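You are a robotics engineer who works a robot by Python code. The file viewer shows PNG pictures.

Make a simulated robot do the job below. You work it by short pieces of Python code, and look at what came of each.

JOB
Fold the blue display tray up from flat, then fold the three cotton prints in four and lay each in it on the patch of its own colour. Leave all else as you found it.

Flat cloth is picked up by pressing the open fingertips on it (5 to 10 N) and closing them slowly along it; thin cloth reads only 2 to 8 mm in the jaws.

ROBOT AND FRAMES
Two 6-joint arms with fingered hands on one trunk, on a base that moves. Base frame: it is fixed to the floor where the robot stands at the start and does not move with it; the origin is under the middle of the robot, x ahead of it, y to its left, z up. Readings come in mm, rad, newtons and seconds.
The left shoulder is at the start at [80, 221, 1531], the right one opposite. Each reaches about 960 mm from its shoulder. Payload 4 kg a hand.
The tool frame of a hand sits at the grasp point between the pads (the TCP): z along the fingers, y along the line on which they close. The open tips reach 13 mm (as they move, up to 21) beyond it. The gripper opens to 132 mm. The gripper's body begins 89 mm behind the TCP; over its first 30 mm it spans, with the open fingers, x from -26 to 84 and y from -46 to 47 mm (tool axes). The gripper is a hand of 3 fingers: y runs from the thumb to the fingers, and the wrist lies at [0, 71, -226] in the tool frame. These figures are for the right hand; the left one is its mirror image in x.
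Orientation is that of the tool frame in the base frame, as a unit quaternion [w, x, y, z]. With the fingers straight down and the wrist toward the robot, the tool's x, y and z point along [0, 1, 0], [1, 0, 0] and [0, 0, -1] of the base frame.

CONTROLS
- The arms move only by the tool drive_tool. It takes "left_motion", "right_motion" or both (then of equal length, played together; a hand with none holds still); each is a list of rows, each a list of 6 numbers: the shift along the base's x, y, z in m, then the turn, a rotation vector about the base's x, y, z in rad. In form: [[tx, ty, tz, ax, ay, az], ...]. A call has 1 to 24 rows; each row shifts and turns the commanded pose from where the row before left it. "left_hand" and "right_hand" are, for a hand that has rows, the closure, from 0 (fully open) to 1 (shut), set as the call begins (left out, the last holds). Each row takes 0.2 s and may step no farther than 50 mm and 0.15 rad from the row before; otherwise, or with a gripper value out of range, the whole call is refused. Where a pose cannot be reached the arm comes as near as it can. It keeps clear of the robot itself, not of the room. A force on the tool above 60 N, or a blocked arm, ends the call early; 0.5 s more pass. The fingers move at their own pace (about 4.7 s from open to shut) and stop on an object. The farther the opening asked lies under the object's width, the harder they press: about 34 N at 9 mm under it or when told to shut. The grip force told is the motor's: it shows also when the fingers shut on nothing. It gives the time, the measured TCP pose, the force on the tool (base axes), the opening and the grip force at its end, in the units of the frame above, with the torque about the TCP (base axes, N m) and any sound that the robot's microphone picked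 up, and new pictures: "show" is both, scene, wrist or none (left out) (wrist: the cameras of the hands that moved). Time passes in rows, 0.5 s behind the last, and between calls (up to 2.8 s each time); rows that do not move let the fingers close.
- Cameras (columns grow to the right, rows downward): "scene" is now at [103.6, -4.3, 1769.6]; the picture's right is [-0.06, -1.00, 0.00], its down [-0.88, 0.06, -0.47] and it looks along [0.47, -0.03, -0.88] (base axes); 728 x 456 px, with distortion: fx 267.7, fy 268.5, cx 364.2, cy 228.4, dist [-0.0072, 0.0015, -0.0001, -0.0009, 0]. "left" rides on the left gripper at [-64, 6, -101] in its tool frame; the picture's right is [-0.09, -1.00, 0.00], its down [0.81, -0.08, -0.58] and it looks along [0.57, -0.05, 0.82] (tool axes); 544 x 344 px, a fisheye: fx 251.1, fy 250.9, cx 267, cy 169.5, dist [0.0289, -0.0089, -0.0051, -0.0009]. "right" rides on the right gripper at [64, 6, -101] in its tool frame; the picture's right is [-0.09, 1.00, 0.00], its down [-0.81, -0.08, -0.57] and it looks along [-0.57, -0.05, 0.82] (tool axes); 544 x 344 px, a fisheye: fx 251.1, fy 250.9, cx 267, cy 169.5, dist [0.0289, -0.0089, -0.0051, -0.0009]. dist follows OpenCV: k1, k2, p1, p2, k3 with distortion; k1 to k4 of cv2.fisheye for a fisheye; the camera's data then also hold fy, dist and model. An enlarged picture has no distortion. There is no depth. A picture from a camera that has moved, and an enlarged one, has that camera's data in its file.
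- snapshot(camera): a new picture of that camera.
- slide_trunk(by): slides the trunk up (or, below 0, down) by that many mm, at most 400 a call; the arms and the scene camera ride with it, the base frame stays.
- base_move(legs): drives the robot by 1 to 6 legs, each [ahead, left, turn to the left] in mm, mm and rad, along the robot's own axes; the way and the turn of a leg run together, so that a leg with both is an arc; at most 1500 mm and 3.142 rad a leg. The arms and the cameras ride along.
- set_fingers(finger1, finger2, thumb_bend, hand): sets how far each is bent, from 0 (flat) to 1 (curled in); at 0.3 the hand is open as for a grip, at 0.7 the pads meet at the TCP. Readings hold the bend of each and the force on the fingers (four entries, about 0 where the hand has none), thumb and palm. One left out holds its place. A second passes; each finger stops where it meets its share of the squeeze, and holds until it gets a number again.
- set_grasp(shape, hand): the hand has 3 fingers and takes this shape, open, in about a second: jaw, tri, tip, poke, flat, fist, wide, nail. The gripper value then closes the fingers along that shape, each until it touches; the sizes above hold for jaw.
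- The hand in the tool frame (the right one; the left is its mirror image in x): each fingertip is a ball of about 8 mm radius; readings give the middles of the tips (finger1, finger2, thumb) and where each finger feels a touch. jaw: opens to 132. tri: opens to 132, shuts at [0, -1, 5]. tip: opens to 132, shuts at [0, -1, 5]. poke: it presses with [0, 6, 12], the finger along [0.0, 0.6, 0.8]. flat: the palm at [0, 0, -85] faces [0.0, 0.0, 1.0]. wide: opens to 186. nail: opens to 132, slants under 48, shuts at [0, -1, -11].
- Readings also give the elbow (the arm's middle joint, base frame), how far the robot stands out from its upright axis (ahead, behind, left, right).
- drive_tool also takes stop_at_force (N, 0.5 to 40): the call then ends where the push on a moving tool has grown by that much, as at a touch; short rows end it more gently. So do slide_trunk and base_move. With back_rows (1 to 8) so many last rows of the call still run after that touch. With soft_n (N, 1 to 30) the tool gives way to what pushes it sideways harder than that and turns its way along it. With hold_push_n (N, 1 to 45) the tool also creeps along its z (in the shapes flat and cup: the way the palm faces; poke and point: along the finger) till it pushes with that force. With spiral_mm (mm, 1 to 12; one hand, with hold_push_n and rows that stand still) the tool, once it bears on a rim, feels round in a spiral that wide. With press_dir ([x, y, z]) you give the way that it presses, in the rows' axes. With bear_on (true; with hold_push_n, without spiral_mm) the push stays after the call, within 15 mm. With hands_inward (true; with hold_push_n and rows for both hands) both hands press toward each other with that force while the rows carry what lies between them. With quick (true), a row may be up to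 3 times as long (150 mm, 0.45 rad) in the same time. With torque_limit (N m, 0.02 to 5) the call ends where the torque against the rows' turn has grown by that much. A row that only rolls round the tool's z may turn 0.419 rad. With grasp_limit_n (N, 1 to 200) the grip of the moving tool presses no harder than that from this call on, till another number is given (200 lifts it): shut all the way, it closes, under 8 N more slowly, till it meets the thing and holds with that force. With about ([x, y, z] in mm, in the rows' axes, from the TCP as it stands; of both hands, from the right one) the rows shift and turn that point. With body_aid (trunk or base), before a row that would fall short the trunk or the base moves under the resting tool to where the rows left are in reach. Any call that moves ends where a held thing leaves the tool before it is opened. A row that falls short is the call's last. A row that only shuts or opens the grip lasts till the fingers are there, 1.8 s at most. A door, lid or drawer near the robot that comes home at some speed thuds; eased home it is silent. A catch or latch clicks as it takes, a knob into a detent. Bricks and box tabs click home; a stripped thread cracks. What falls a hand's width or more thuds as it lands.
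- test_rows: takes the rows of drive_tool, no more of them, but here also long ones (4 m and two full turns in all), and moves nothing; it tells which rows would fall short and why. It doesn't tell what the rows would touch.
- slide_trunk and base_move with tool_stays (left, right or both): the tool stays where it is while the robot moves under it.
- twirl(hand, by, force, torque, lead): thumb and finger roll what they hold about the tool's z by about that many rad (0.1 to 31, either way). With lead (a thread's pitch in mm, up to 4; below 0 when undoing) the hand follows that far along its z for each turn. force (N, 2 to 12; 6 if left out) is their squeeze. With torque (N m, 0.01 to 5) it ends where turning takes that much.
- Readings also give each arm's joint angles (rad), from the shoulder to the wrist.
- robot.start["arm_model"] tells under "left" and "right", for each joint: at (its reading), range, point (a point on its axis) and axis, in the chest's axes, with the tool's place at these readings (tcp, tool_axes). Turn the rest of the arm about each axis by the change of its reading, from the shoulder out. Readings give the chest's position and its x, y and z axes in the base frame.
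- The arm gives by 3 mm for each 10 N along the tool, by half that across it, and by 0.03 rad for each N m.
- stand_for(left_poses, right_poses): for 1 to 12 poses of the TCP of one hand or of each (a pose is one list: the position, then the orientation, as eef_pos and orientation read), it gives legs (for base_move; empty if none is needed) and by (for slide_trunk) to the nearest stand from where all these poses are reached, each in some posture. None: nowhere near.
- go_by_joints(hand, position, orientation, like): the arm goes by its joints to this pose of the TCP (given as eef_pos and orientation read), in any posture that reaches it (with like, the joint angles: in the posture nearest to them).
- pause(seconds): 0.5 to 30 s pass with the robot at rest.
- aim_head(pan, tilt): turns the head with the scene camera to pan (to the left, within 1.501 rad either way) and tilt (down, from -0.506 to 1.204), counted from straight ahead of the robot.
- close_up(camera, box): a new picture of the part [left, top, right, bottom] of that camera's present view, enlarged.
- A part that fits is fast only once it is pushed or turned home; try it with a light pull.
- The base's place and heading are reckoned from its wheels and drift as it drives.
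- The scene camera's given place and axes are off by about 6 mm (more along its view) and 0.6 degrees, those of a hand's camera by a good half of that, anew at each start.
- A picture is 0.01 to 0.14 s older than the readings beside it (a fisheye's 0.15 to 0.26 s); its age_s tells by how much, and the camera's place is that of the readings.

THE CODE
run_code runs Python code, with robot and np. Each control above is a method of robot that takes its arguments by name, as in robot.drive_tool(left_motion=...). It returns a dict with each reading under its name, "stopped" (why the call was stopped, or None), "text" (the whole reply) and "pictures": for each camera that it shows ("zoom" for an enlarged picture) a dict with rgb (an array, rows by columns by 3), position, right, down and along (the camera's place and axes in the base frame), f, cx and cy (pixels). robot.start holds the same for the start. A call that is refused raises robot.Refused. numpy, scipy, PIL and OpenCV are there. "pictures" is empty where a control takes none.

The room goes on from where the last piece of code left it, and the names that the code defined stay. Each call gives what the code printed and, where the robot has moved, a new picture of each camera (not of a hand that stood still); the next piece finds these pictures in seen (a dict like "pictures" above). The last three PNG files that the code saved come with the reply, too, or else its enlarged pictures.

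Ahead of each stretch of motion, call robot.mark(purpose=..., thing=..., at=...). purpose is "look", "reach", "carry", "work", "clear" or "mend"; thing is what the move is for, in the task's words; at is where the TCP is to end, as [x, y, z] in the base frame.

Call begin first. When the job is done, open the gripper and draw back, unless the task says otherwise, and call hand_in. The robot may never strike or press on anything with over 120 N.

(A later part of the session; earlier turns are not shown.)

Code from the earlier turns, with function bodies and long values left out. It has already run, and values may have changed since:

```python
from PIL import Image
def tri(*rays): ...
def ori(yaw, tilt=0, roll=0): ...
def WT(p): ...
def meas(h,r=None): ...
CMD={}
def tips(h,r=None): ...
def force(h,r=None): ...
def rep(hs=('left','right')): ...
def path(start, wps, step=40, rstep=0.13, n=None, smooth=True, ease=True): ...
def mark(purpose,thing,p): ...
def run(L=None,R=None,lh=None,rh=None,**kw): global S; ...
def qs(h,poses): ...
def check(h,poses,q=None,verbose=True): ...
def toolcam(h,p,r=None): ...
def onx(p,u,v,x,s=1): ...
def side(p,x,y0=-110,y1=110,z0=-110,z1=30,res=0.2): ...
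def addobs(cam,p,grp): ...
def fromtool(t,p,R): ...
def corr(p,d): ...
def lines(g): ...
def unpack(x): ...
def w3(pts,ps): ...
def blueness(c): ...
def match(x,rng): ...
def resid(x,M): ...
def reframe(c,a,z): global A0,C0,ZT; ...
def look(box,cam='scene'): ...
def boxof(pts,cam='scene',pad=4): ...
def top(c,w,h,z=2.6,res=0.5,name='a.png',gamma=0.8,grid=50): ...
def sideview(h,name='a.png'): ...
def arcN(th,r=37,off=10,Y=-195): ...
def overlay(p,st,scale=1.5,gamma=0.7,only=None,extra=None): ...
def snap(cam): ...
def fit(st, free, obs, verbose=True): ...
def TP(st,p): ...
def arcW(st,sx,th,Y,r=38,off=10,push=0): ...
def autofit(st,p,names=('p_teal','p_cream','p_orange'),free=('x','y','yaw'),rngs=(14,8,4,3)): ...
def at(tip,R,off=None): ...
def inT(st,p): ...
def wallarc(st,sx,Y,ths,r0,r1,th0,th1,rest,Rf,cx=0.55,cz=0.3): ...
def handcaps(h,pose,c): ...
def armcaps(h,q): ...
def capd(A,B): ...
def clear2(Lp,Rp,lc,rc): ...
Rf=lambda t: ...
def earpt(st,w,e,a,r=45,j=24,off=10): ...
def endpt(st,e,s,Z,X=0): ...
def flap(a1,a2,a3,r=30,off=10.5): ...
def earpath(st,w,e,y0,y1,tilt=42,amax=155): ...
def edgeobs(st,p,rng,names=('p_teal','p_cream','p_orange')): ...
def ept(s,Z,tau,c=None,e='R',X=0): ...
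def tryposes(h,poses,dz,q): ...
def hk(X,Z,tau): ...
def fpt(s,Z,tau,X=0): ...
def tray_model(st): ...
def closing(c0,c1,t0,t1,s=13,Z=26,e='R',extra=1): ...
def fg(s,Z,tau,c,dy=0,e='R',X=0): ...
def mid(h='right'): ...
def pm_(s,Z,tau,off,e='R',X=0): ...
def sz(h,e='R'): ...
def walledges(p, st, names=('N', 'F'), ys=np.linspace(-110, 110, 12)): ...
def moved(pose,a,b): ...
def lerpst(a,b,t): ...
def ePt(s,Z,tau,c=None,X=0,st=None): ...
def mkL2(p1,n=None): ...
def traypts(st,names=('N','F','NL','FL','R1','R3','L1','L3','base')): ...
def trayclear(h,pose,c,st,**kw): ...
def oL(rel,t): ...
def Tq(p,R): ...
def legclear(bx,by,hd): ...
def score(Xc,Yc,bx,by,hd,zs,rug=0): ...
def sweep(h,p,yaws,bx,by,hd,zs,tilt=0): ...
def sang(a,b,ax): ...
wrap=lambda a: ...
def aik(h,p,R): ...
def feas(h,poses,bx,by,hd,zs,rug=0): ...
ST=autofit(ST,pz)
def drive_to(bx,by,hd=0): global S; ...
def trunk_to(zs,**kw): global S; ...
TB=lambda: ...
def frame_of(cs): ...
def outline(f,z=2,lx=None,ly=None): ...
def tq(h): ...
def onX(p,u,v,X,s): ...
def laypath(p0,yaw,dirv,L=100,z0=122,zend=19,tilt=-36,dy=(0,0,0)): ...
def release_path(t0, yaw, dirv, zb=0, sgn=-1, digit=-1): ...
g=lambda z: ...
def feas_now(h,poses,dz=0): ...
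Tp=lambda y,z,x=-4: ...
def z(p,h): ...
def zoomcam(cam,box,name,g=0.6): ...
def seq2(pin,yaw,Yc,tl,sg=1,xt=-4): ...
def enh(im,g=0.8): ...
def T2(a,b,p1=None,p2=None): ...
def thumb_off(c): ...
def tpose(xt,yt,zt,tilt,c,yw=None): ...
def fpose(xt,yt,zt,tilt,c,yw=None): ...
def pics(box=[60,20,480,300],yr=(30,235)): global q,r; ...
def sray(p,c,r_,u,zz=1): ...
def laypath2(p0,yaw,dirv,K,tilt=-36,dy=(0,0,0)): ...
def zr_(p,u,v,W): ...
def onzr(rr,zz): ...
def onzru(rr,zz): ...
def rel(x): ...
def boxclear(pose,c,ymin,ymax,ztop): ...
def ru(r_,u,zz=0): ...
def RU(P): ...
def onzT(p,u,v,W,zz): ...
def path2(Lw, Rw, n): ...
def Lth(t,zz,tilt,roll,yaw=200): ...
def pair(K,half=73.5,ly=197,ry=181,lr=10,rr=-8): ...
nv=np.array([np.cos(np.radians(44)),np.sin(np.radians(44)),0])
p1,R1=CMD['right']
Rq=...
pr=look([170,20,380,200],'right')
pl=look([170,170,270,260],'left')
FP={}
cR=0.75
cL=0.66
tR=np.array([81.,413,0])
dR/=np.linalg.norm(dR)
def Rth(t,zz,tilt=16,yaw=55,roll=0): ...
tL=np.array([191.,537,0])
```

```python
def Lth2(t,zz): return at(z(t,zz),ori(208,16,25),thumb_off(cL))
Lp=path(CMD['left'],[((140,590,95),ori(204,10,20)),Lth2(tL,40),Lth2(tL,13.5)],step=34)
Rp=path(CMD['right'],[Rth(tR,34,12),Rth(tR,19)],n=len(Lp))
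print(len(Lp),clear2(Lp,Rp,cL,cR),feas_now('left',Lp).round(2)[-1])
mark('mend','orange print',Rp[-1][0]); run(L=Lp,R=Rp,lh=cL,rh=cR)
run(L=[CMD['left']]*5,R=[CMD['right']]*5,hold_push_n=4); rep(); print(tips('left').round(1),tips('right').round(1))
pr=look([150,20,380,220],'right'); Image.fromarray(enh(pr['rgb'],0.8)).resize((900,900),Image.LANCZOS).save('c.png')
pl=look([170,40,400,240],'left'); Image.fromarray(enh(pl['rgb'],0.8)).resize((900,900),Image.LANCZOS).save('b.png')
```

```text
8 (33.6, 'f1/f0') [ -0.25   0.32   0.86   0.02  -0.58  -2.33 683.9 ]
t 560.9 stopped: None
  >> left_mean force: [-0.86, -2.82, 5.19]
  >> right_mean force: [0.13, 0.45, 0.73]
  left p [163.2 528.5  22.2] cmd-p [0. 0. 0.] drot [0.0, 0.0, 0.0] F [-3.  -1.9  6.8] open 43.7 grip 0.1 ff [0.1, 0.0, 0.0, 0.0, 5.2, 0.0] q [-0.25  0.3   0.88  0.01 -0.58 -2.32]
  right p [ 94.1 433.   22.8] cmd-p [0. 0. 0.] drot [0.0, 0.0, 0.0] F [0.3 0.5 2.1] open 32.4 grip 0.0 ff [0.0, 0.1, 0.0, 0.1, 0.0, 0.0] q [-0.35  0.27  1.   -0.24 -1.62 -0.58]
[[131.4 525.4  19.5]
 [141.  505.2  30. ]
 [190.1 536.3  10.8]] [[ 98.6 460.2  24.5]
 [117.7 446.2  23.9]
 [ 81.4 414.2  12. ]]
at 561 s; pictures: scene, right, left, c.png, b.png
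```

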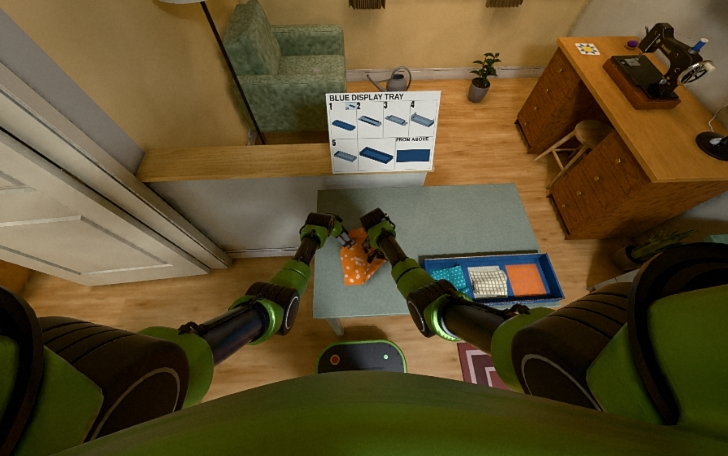

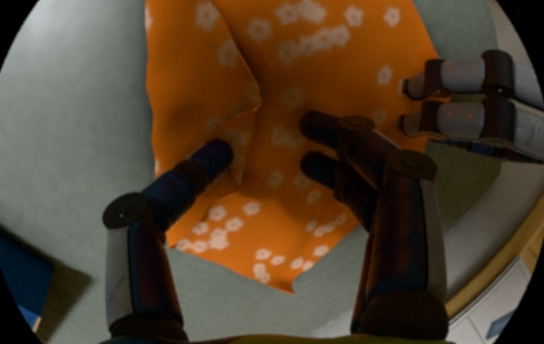

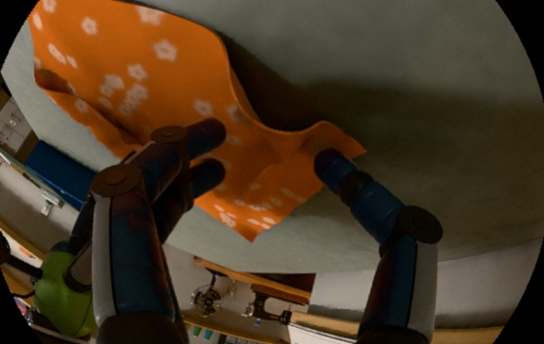

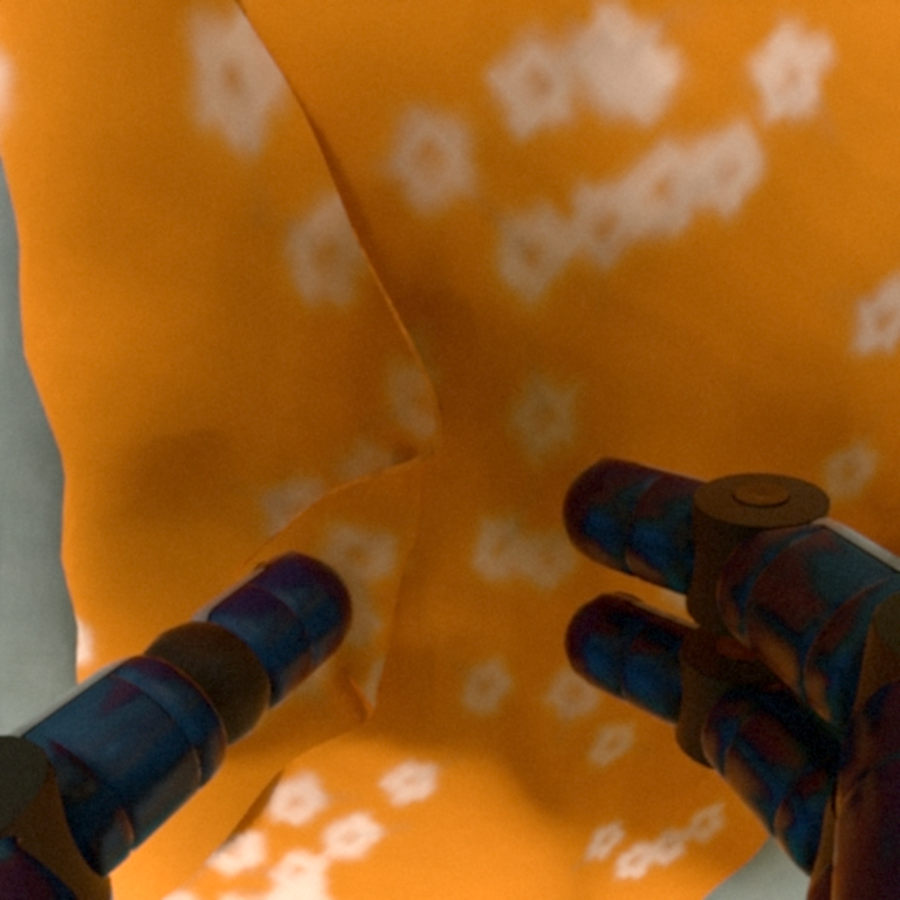

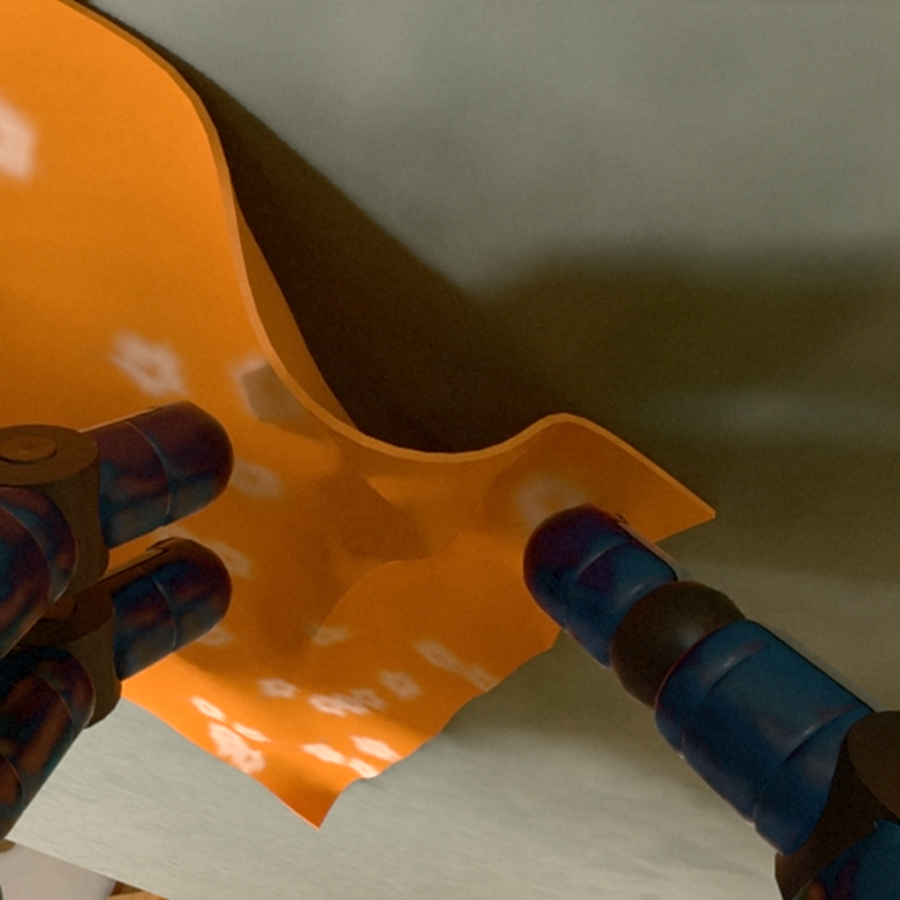

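```python
p0,R0=CMD['right']
Rq=[(p0+dR*d,R0) for d in [0,4,11,19,27,35,43,51,59,66]]
mark('mend','orange print',p0+dR*100); run(R=Rq,hold_push_n=3); rep(); print(tips('right').round(1))
pr=look([150,20,380,220],'right'); Image.fromarray(enh(pr['rgb'],0.8)).resize((900,900),Image.LANCZOS).save('c.png')
ps=top((70,420),260,220,z=2,res=0.3,name='a.png')
```

```text
t 563.6 stopped: None
  left p [162.8 528.4  22.7] cmd-p [ 0.4  0.  -0.5] drot [0.001, 0.001, -0.0] F [-4.  -2.6  7.7] open 44.6 grip 0.0 ff [0.0, 0.1, 0.0, 0.0, 6.6, 0.0] q [-0.25  0.31  0.87  0.02 -0.58 -2.32]
  right p [ 46.5 394.3  21. ] cmd-p [0. 0. 0.] drot [0.0, 0.0, 0.0] F [ 3.1  3.  14.5] open 31.2 grip 0.1 ff [0.0, 0.1, 0.1, 0.0, 0.0, 0.0] q [-0.3   0.09  1.23 -0.26 -1.66 -0.64]
[[ 51.  421.5  22.6]
 [ 70.1 407.6  22.1]
 [ 34.3 376.7  11.1]]
at 564 s; pictures: scene, right, c.png, a.png
```

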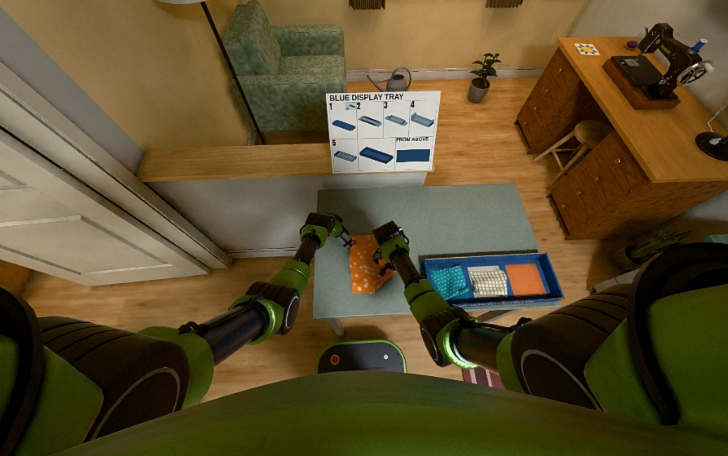

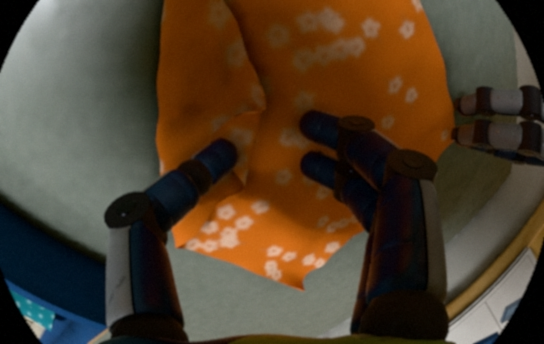

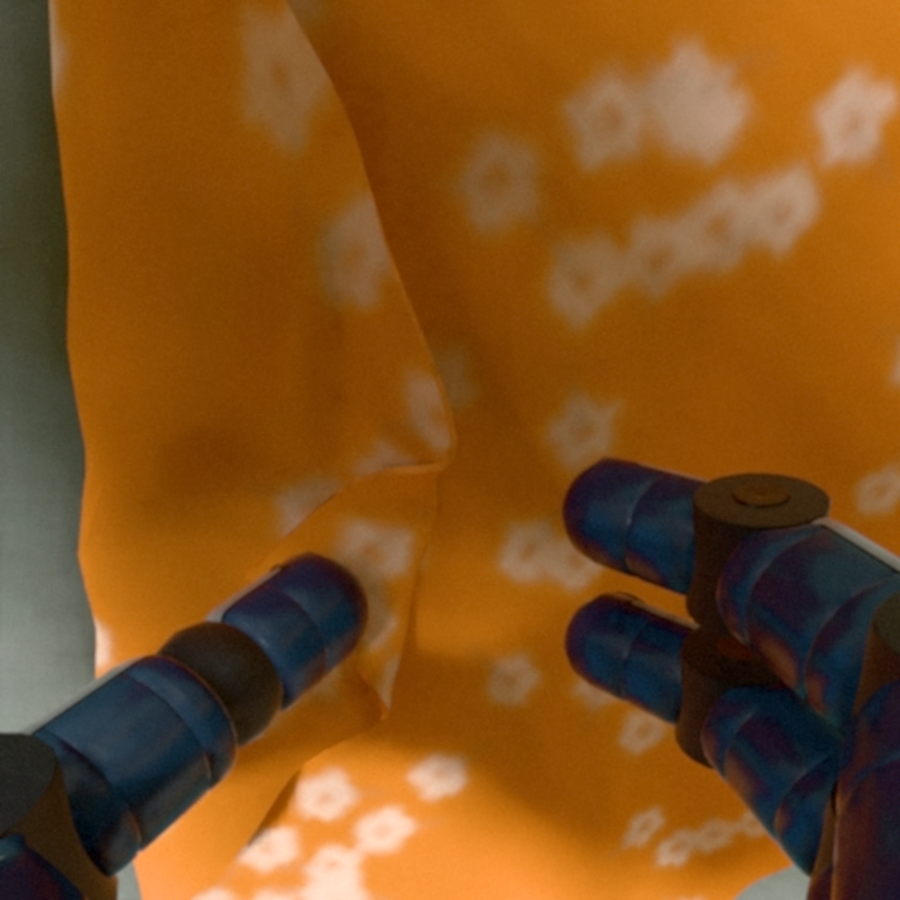

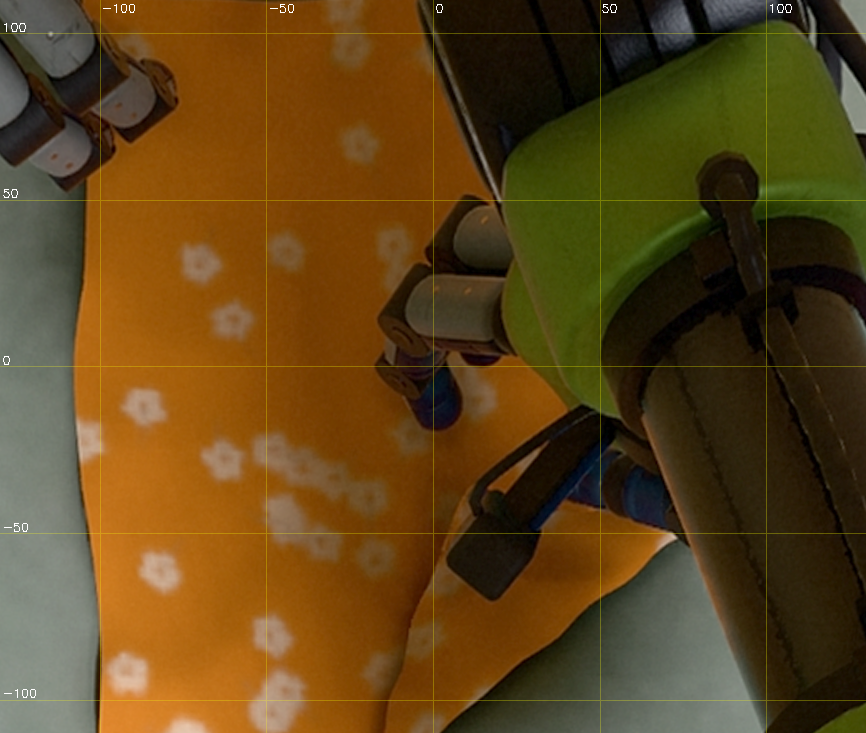

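```python
p0,R0=CMD['right']; dR=np.array([-156.,-159,0]); dR/=np.linalg.norm(dR)
run(R=[(p0+[0,0,1.3],R0),(p0+[0,0,2.4],R0),(p0+[0,0,2.4],R0)]); print(force('right'),tips('right')[2].round(1))
p0,R0=CMD['right']
Rq=[(p0+dR*d,R0) for d in [3,8,14,20,26,32,38,42]]
run(R=Rq); rep(); print(tips('right').round(1))
pr=look([150,20,380,220],'right'); Image.fromarray(enh(pr['rgb'],0.8)).resize((900,900),Image.LANCZOS).save('c.png')
pl=look([170,40,400,240],'left'); Image.fromarray(enh(pl['rgb'],0.8)).resize((700,700),Image.LANCZOS).save('b.png')
```

```text
[ 2.1   1.88 11.8 ] [ 32.2 373.8  11.6]
t 566.9 stopped: None
  left p [162.7 528.4  23. ] cmd-p [ 0.6  0.1 -0.8] drot [-0.001, 0.001, -0.0] F [-2.4 -1.8  6.5] open 44.6 grip 0.0 ff [0.0, 0.1, 0.0, 0.0, 6.0, 0.0] q [-0.25  0.3   0.88  0.01 -0.58 -2.31]
  right p [ 16.3 363.8  21.7] cmd-p [0.8 0.5 1.7] drot [0.006, 0.004, -0.001] F [ 2.6  2.6 11.3] open 32.9 grip 0.0 ff [0.0, 0.1, 0.0, 0.0, 0.0, 0.0] q [-0.25 -0.02  1.36 -0.28 -1.66 -0.69]
[[ 20.7 391.1  23.1]
 [ 39.9 377.2  22.8]
 [  3.9 344.6  10.9]]
at 567 s; pictures: scene, right, c.png, b.png
```

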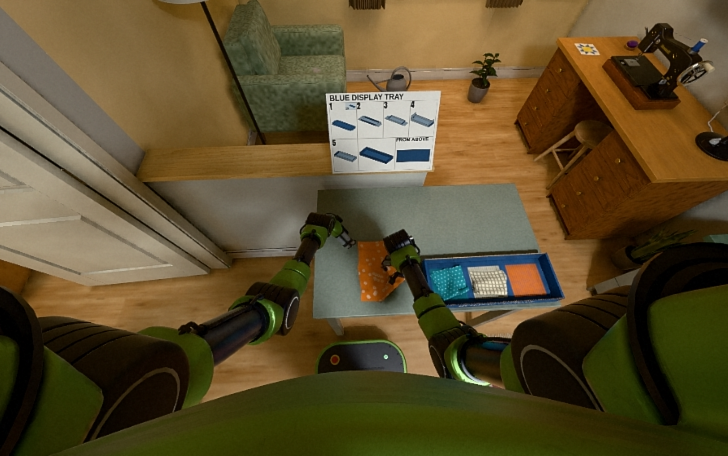

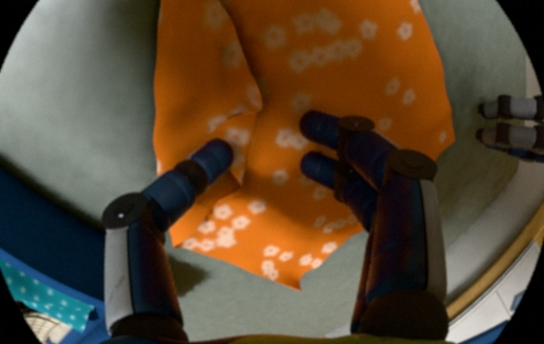

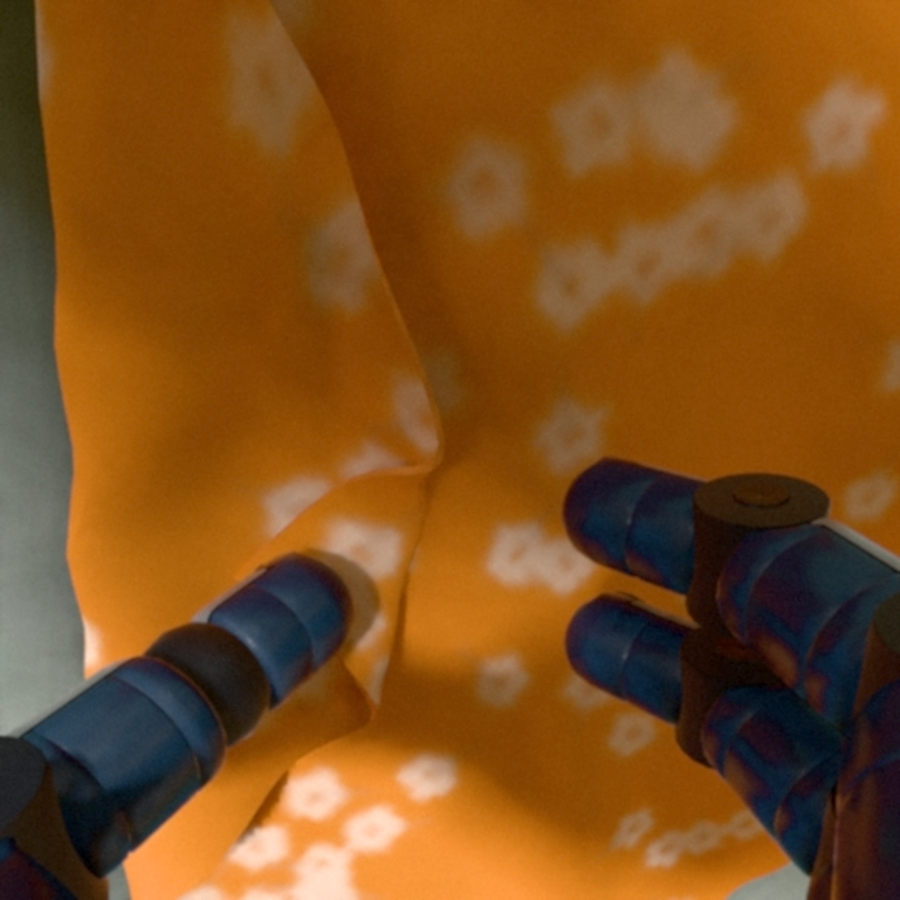

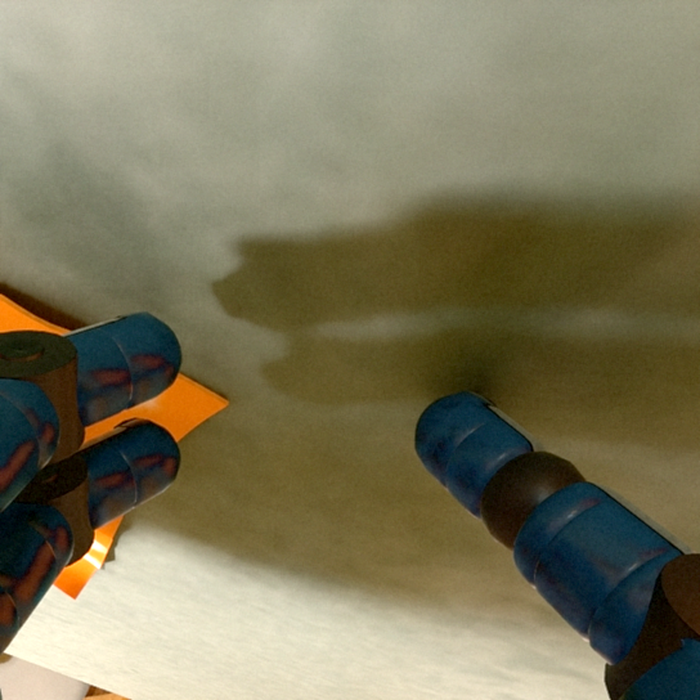

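```python
print('T1c',onzT(pl,229,403,700,2))
tL=np.array([112.,462,0]); cur=z(tips('left')[2],0)
Lp=path(CMD['left'],[Lth2(cur,24),Lth2((cur+tL)/2,34),Lth2(tL,24),Lth2(tL,13)],step=24)
print(clear2(Lp,[CMD['right']],cL,cR),feas_now('left',Lp).round(2)[-1])
p0,R0=CMD['right']
Rq=[(p0+[0,0,2.5*min(1,(i+1)/4)],R0) for i in range(len(Lp))]
run(L=Lp,R=Rq); print(force('right'),tips('right')[2].round(1))
run(L=[Lth2(tL,8),Lth2(tL,0)],stop_at_force=15); rep(); print(tips('left')[2].round(1))
```

```text
T1c [153.6 493.6   2. ]
(26.8, 'f1/f0') [ -0.48   0.16   1.08  -0.18  -0.66  -1.97 654.54]
[1.49 0.83 6.3 ] [  1.2 342.5  10.9]
STOPPED stopped in row 2 (left hand): the force on the tool changed by as much as was asked; the commanded pose now lies on the row's line, as far along as the tool got
t 570.9 stopped: stopped in row 2 (left hand): the force on the tool changed by as much as was asked; the commanded pose now lies on the row's line, as far along as the tool got
  left p [ 88.4 452.5  21.8] cmd-p [0. 0. 0.] drot [0.0, 0.0, 0.0] F [-3.3 -0.9  6.6] open 41.5 grip 0.1 ff [0.0, 0.0, 0.1, 0.1, 6.6, 0.1] q [-0.48  0.15  1.08 -0.21 -0.65 -1.94]
  right p [ 14.6 362.6  22.8] cmd-p [2.5 1.8 3.1] drot [0.004, -0.002, -0.002] F [0.8 1.3 3.1] open 32.2 grip 0.0 ff [0.0, 0.1, 0.1, 0.1, 0.1, 0.0] q [-0.24 -0.02  1.37 -0.28 -1.67 -0.7 ]
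[114.4 460.5  11.3]
at 571 s; pictures: scene, left
```

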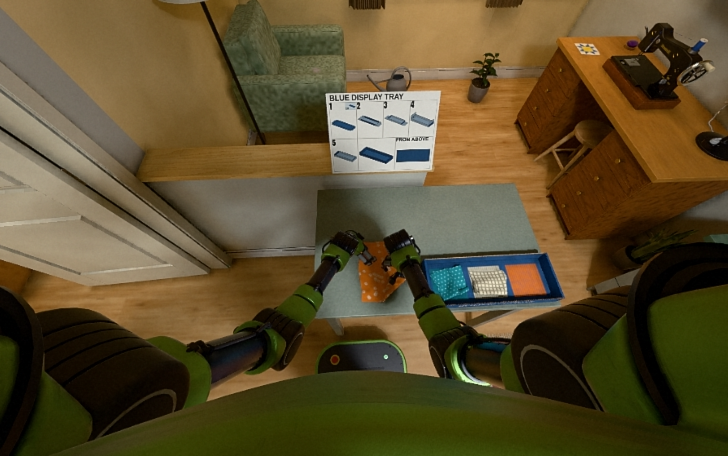

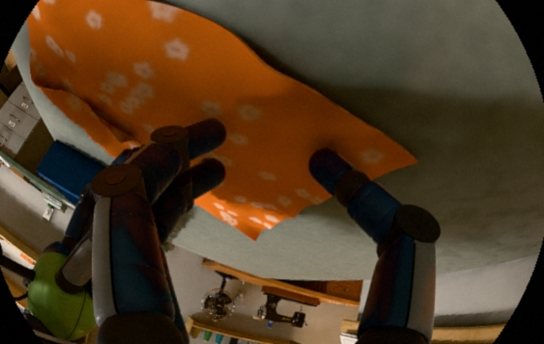

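```python
p1,R1=CMD['left']
run(L=[(p1-[0,0,2],R1),(p1-[0,0,4],R1),(p1-[0,0,4],R1)]); print(force('left'),force('right'),tips('right')[2].round(1))
dR=np.array([np.cos(np.radians(222)),np.sin(np.radians(222)),0])
p0,R0=CMD['right']; p0=p0-[0,0,0.8 if force('right')[2]<2.5 else 0]
run(R=[(p0+dR*d,R0) for d in [3,8,14,21,28,35,42,48,52]]); rep(); print(tips('right').round(1))
pr=look([150,20,380,220],'right'); Image.fromarray(enh(pr['rgb'],0.8)).resize((900,900),Image.LANCZOS).save('c.png')
pl=look([170,40,430,240],'left'); Image.fromarray(enh(pl['rgb'],0.8)).resize((700,700),Image.LANCZOS).save('b.png')
```

```text
[-4.42 -1.22 13.4 ] [1.38 0.55 2.8 ] [  0.4 343.4  12.4]
t 574.1 stopped: None
  left p [ 87.3 451.4  21.9] cmd-p [ 1.1  1.1 -4.1] drot [0.0, 0.009, 0.0] F [-7.2 -2.5 15.5] open 44.4 grip 0.1 ff [0.1, 0.0, 0.1, 0.1, 15.3, 0.0] q [-0.48  0.15  1.08 -0.22 -0.64 -1.93]
  right p [-24.4 328.1  23.1] cmd-p [2.9 1.4 2.8] drot [0.003, 0.001, -0.002] F [0.3 1.1 1.7] open 31.7 grip 0.1 ff [0.0, 0.0, 0.1, 0.0, 0.0, 0.0] q [-0.17 -0.14  1.49 -0.3  -1.65 -0.77]
[[-20.  355.4  24.6]
 [ -0.8 341.5  24.2]
 [-38.3 308.9  12.7]]
at 574 s; pictures: scene, right, c.png, b.png
```

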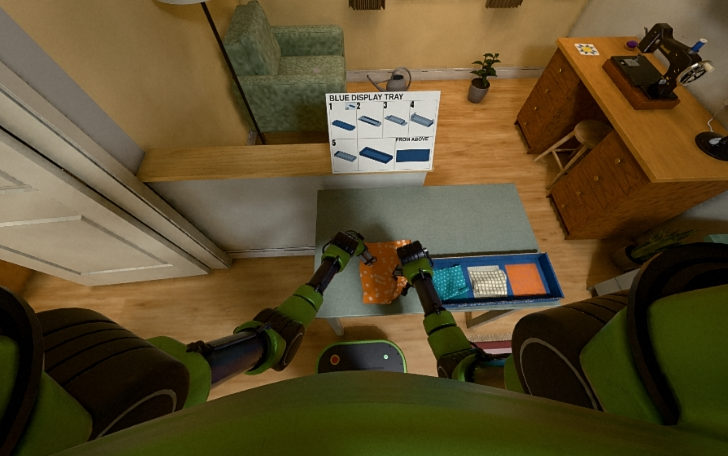

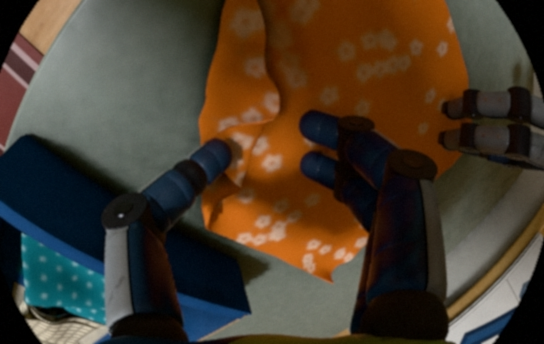

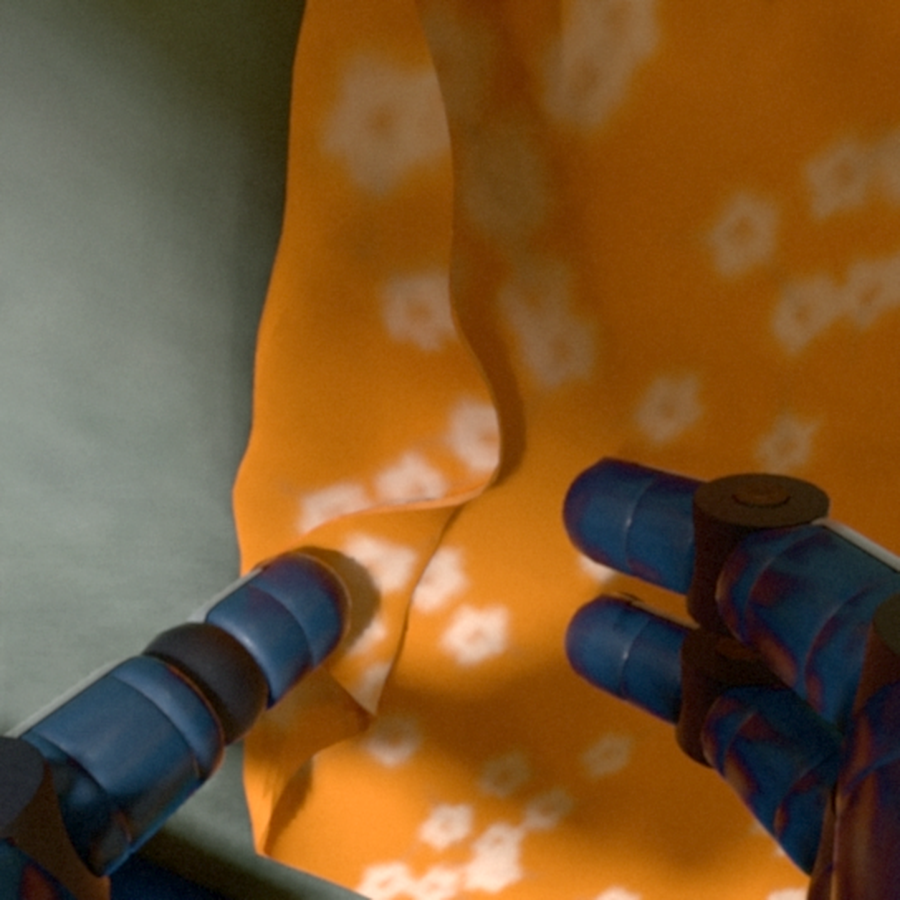

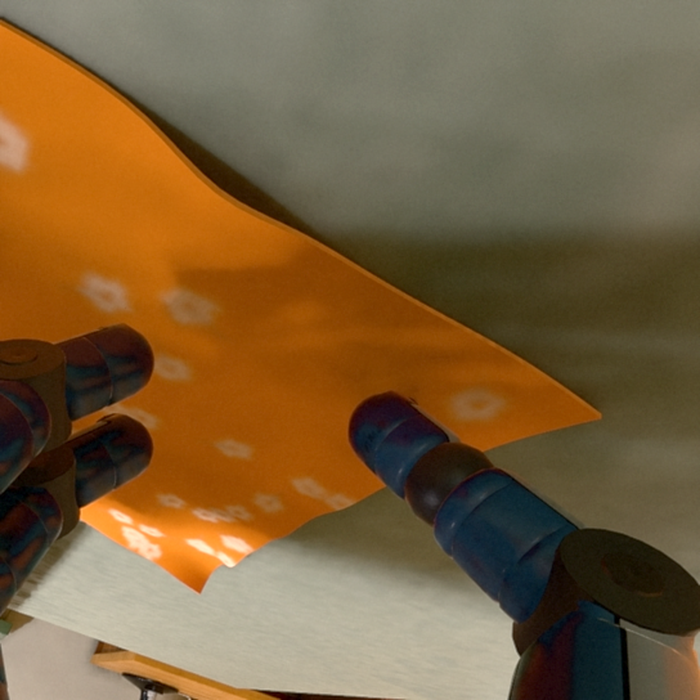

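```python
p1,R1=CMD['left']; p0,R0=CMD['right']; dL=np.array([np.cos(np.radians(45)),np.sin(np.radians(45)),0])
ds=[2,6,11,16,21,26,31,36,41,45,47]
run(L=[(p1+dL*d+[0,0,0.5],R1) for d in ds],R=[(p0-[0,0,0.8+2.0*d/47],R0) for d in ds]); rep(); print(tips('right')[2].round(1),tips('left')[2].round(1))
pr=look([150,20,380,220],'right'); Image.fromarray(enh(pr['rgb'],0.8)).resize((900,900),Image.LANCZOS).save('c.png')
pl=look([170,40,430,240],'left'); Image.fromarray(enh(pl['rgb'],0.8)).resize((700,700),Image.LANCZOS).save('b.png')
ps=top((60,420),320,300,z=2,res=0.35,name='a.png')
```

```text
t 577.0 stopped: None
  left p [122.1 484.1  21.7] cmd-p [-0.4  1.6 -3.4] drot [0.006, 0.01, 0.005] F [-5.  -6.2 12.8] open 45.6 grip 0.0 ff [0.0, 0.0, 0.0, 0.1, 12.7, 0.0] q [-0.38  0.21  1.   -0.12 -0.6  -2.11]
  right p [-24.  327.5  22. ] cmd-p [2.4 2.  1.1] drot [0.005, -0.003, 0.0] F [-0.3  1.6  6.9] open 32.4 grip 0.1 ff [0.0, 0.0, 0.0, 0.0, 0.0, 0.1] q [-0.17 -0.14  1.48 -0.3  -1.65 -0.77]
[-37.8 308.9  11.3] [150.9 494.   11.6]
at 577 s; pictures: scene, left, c.png, b.png, a.png
```

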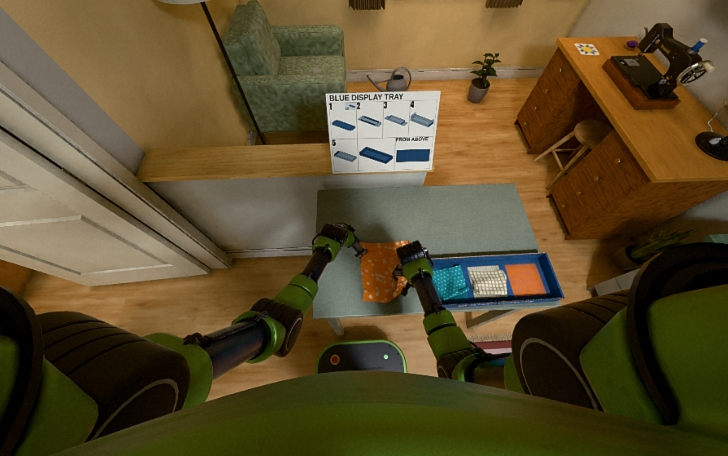

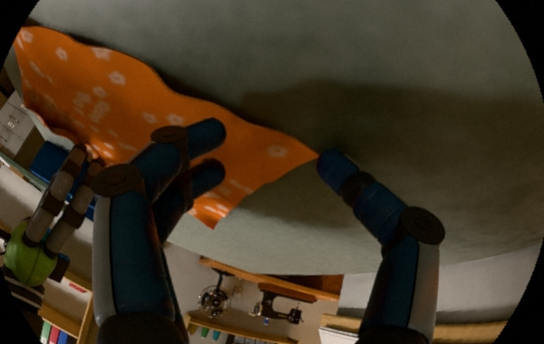

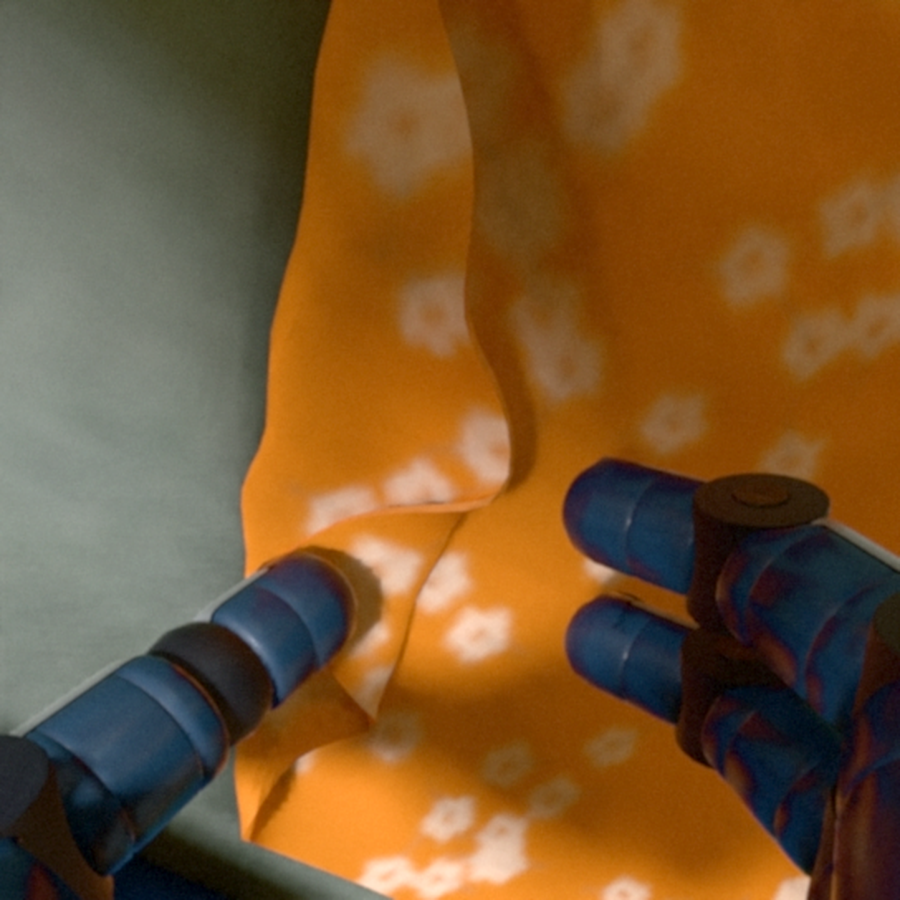

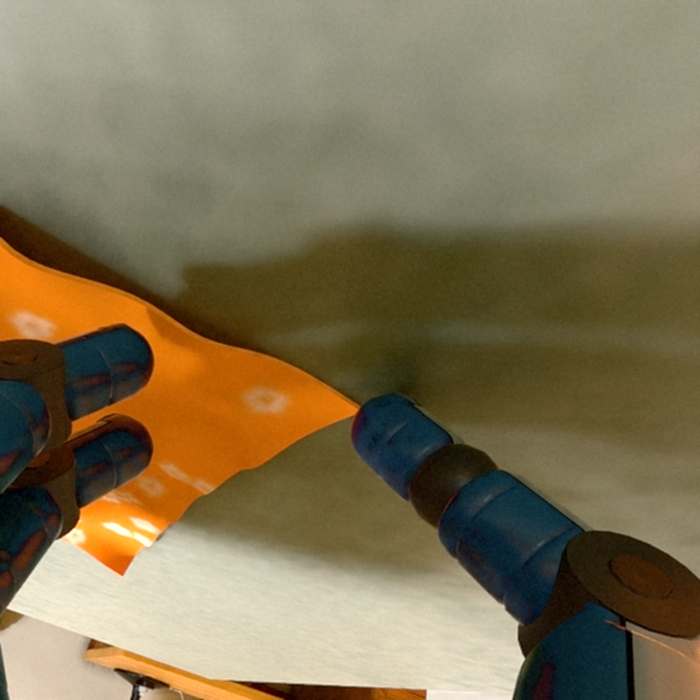

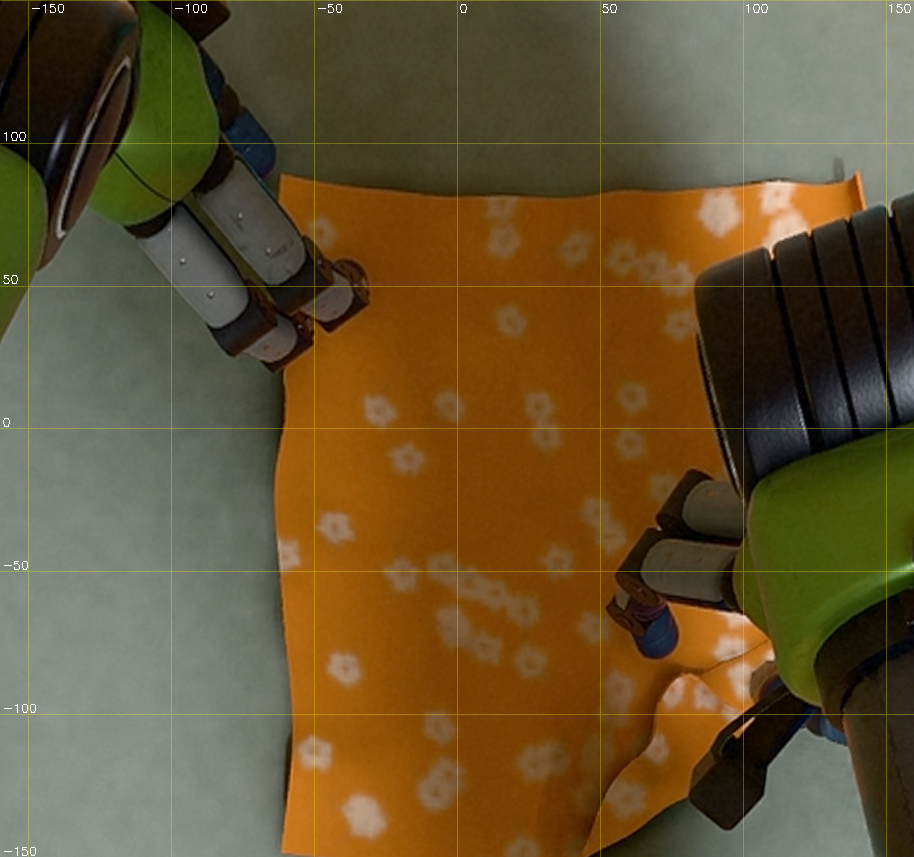

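```python
tL=np.array([100.,448,0]); cur=z(tips('left')[2],0)
Lp=path(CMD['left'],[Lth2(cur,22),Lth2((cur+tL)/2,30),Lth2(tL,22),Lth2(tL,12)],step=22)+[Lth2(tL,9),Lth2(tL,6.5),Lth2(tL,5),Lth2(tL,4.7),Lth2(tL,4.7)]
p0,R0=CMD['right']
Rq=[(p0+[0,0,2.0*min(1,(i+1)/len(Lp))],R0) for i in range(len(Lp))]
dR=np.array([np.cos(np.radians(217)),np.sin(np.radians(217)),0])
print(clear2(Lp,Rq,cL,cR),trayclear('right',(p0+dR*60,R0),cR,ST),feas_now('right',[(p0+dR*60,R0)]).round(2))
run(L=Lp,R=Rq); print(force('left'),force('right'),tips('right')[2].round(1),tips('left')[2].round(1))
p0,R0=CMD['right']; p0=p0+[0,0,np.clip((force('right')[2]-2.3)*0.45,-1,2)]
run(R=[(p0+dR*d,R0) for d in [0,3,8,14,20,26,30]]); rep(); print(tips('right').round(1))
pr=look([150,20,380,220],'right'); Image.fromarray(enh(pr['rgb'],0.8)).resize((900,900),Image.LANCZOS).save('c.png')
```

```text
(57.9, 'f0/f0') (-5.9, 't0/L1') [[ -0.06  -0.25   1.58  -0.33  -1.6   -0.87 557.94]]
[-1.59  0.6  17.3 ] [1.26 1.34 4.9 ] [-37.4 308.6  12.5] [100.8 448.4  12.2]
t 582.5 stopped: None
  left p [ 72.8 438.7  21.7] cmd-p [-0.5  0.5 -5.8] drot [-0.002, 0.019, -0.005] F [-6.4 -0.6 20.6] open 44.4 grip 0.1 ff [0.0, 0.1, 0.1, 0.1, 19.8, 0.1] q [-0.53  0.14  1.1  -0.25 -0.66 -1.87]
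  right p [-48.1 310.2  22.8] cmd-p [2.6 1.2 3.5] drot [0.003, 0.001, -0.002] F [0.3 0.5 0.7] open 33.6 grip 0.1 ff [0.0, 0.1, 0.0, 0.0, 0.1, 0.0] q [-0.12 -0.2   1.55 -0.32 -1.63 -0.82]
[[-43.6 337.5  24.3]
 [-24.4 323.6  23.9]
 [-62.3 290.6  12.3]]
at 583 s; pictures: scene, right, left, c.png
```

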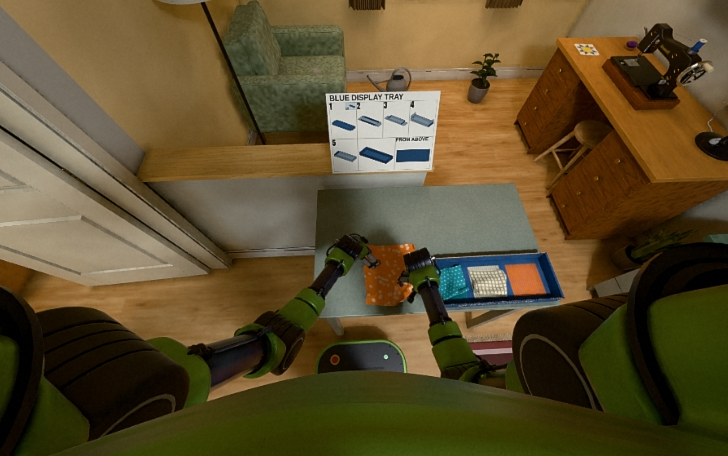

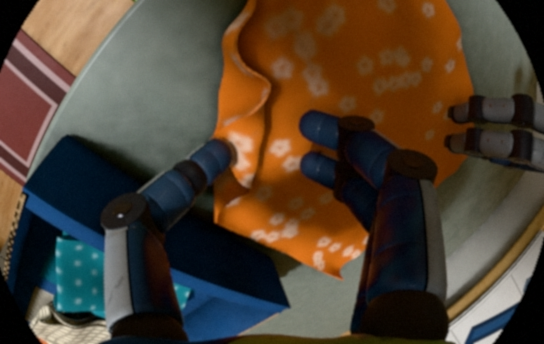

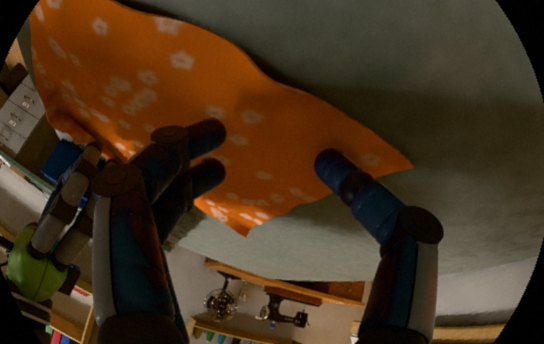

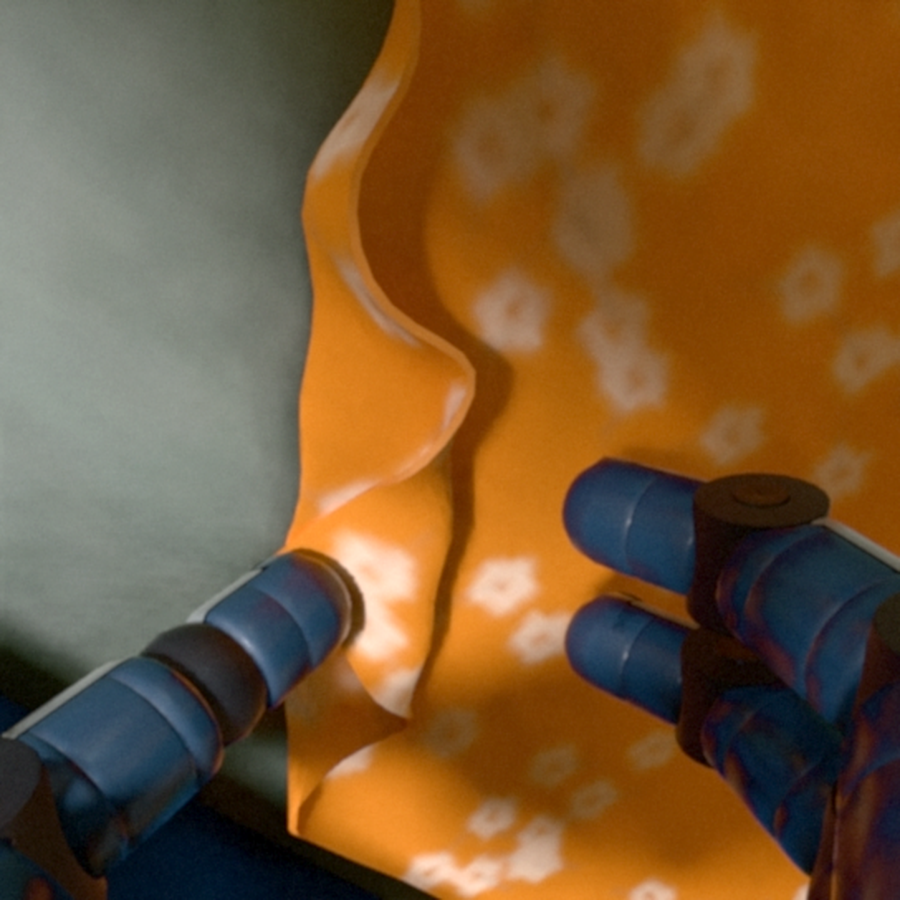

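```python
tR=tips('right')[2]; print(tR, trayclear('right',meas('right'),cR,ST))
off=CMD['right'][0]-Rth(tR,tR[2])[0]; print(off)
for yw,tl,ang in [(55,16,185),(40,12,190),(35,10,195),(30,10,200)]:
    dd=np.array([np.cos(np.radians(ang)),np.sin(np.radians(ang)),0]); ps_=Rth(tR+dd*36,9.5,tl,yw)
    print(yw,tl,ang,trayclear('right',ps_,cR,ST),feas_now('right',[ps_]).round(2))
```

```text
[-62.29 290.56  12.34] (10.1, 't0/L1')
[3.62 2.15 3.19]
55 16 185 (6.4, 't0/L1') [[ -0.11  -0.28   1.6   -0.31  -1.6   -0.82 554.24]]
40 12 190 (11.0, 't0/L1') [[ -0.11  -0.23   1.55  -0.27  -1.73  -0.58 565.65]]
35 10 195 (11.0, 't0/L1') [[ -0.1   -0.21   1.52  -0.25  -1.78  -0.5  572.03]]
30 10 200 (10.3, 't0/L1') [[ -0.08  -0.2    1.52  -0.22  -1.8   -0.44 573.45]]
at 583 s; pictures: none, as the robot has not moved
```

```python
dd=np.array([np.cos(np.radians(191)),np.sin(np.radians(191)),0]); Rq=[]
for s in [0.05,0.15,0.28,0.42,0.56,0.7,0.83,0.94,1,1]:
    p_,R_=Rth(tR+dd*36*s,12.3-3.8*min(1,s*1.6+0.15),16-5*s,55-17*s); Rq.append((p_+off,R_))
run(R=Rq); rep(); print(tips('right').round(1),trayclear('right',meas('right'),cR,ST))
pr=look([150,20,380,220],'right'); Image.fromarray(enh(pr['rgb'],0.8)).resize((900,900),Image.LANCZOS).save('c.png')
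```

```text
t 585.3 stopped: None
  left p [ 72.2 438.7  22.4] cmd-p [ 0.1  0.5 -6.5] drot [0.0, 0.02, -0.003] F [-7.9 -0.9 22.4] open 43.7 grip 0.0 ff [0.1, 0.0, 0.0, 0.0, 20.8, 0.0] q [-0.53  0.14  1.1  -0.25 -0.66 -1.87]
  right p [-75.6 300.3  20. ] cmd-p [0.3 0.1 0.4] drot [0.006, 0.004, -0.004] F [3.4 1.9 8.8] open 31.9 grip 0.0 ff [0.0, 0.0, 0.0, 0.0, 0.0, 0.1] q [-0.12 -0.23  1.55 -0.26 -1.76 -0.54]
[[-63.3 325.1  19.4]
 [-49.1 306.2  19.1]
 [-94.3 285.4  10.8]] (13.7, 't0/L1')
at 585 s; pictures: scene, right, c.png
```

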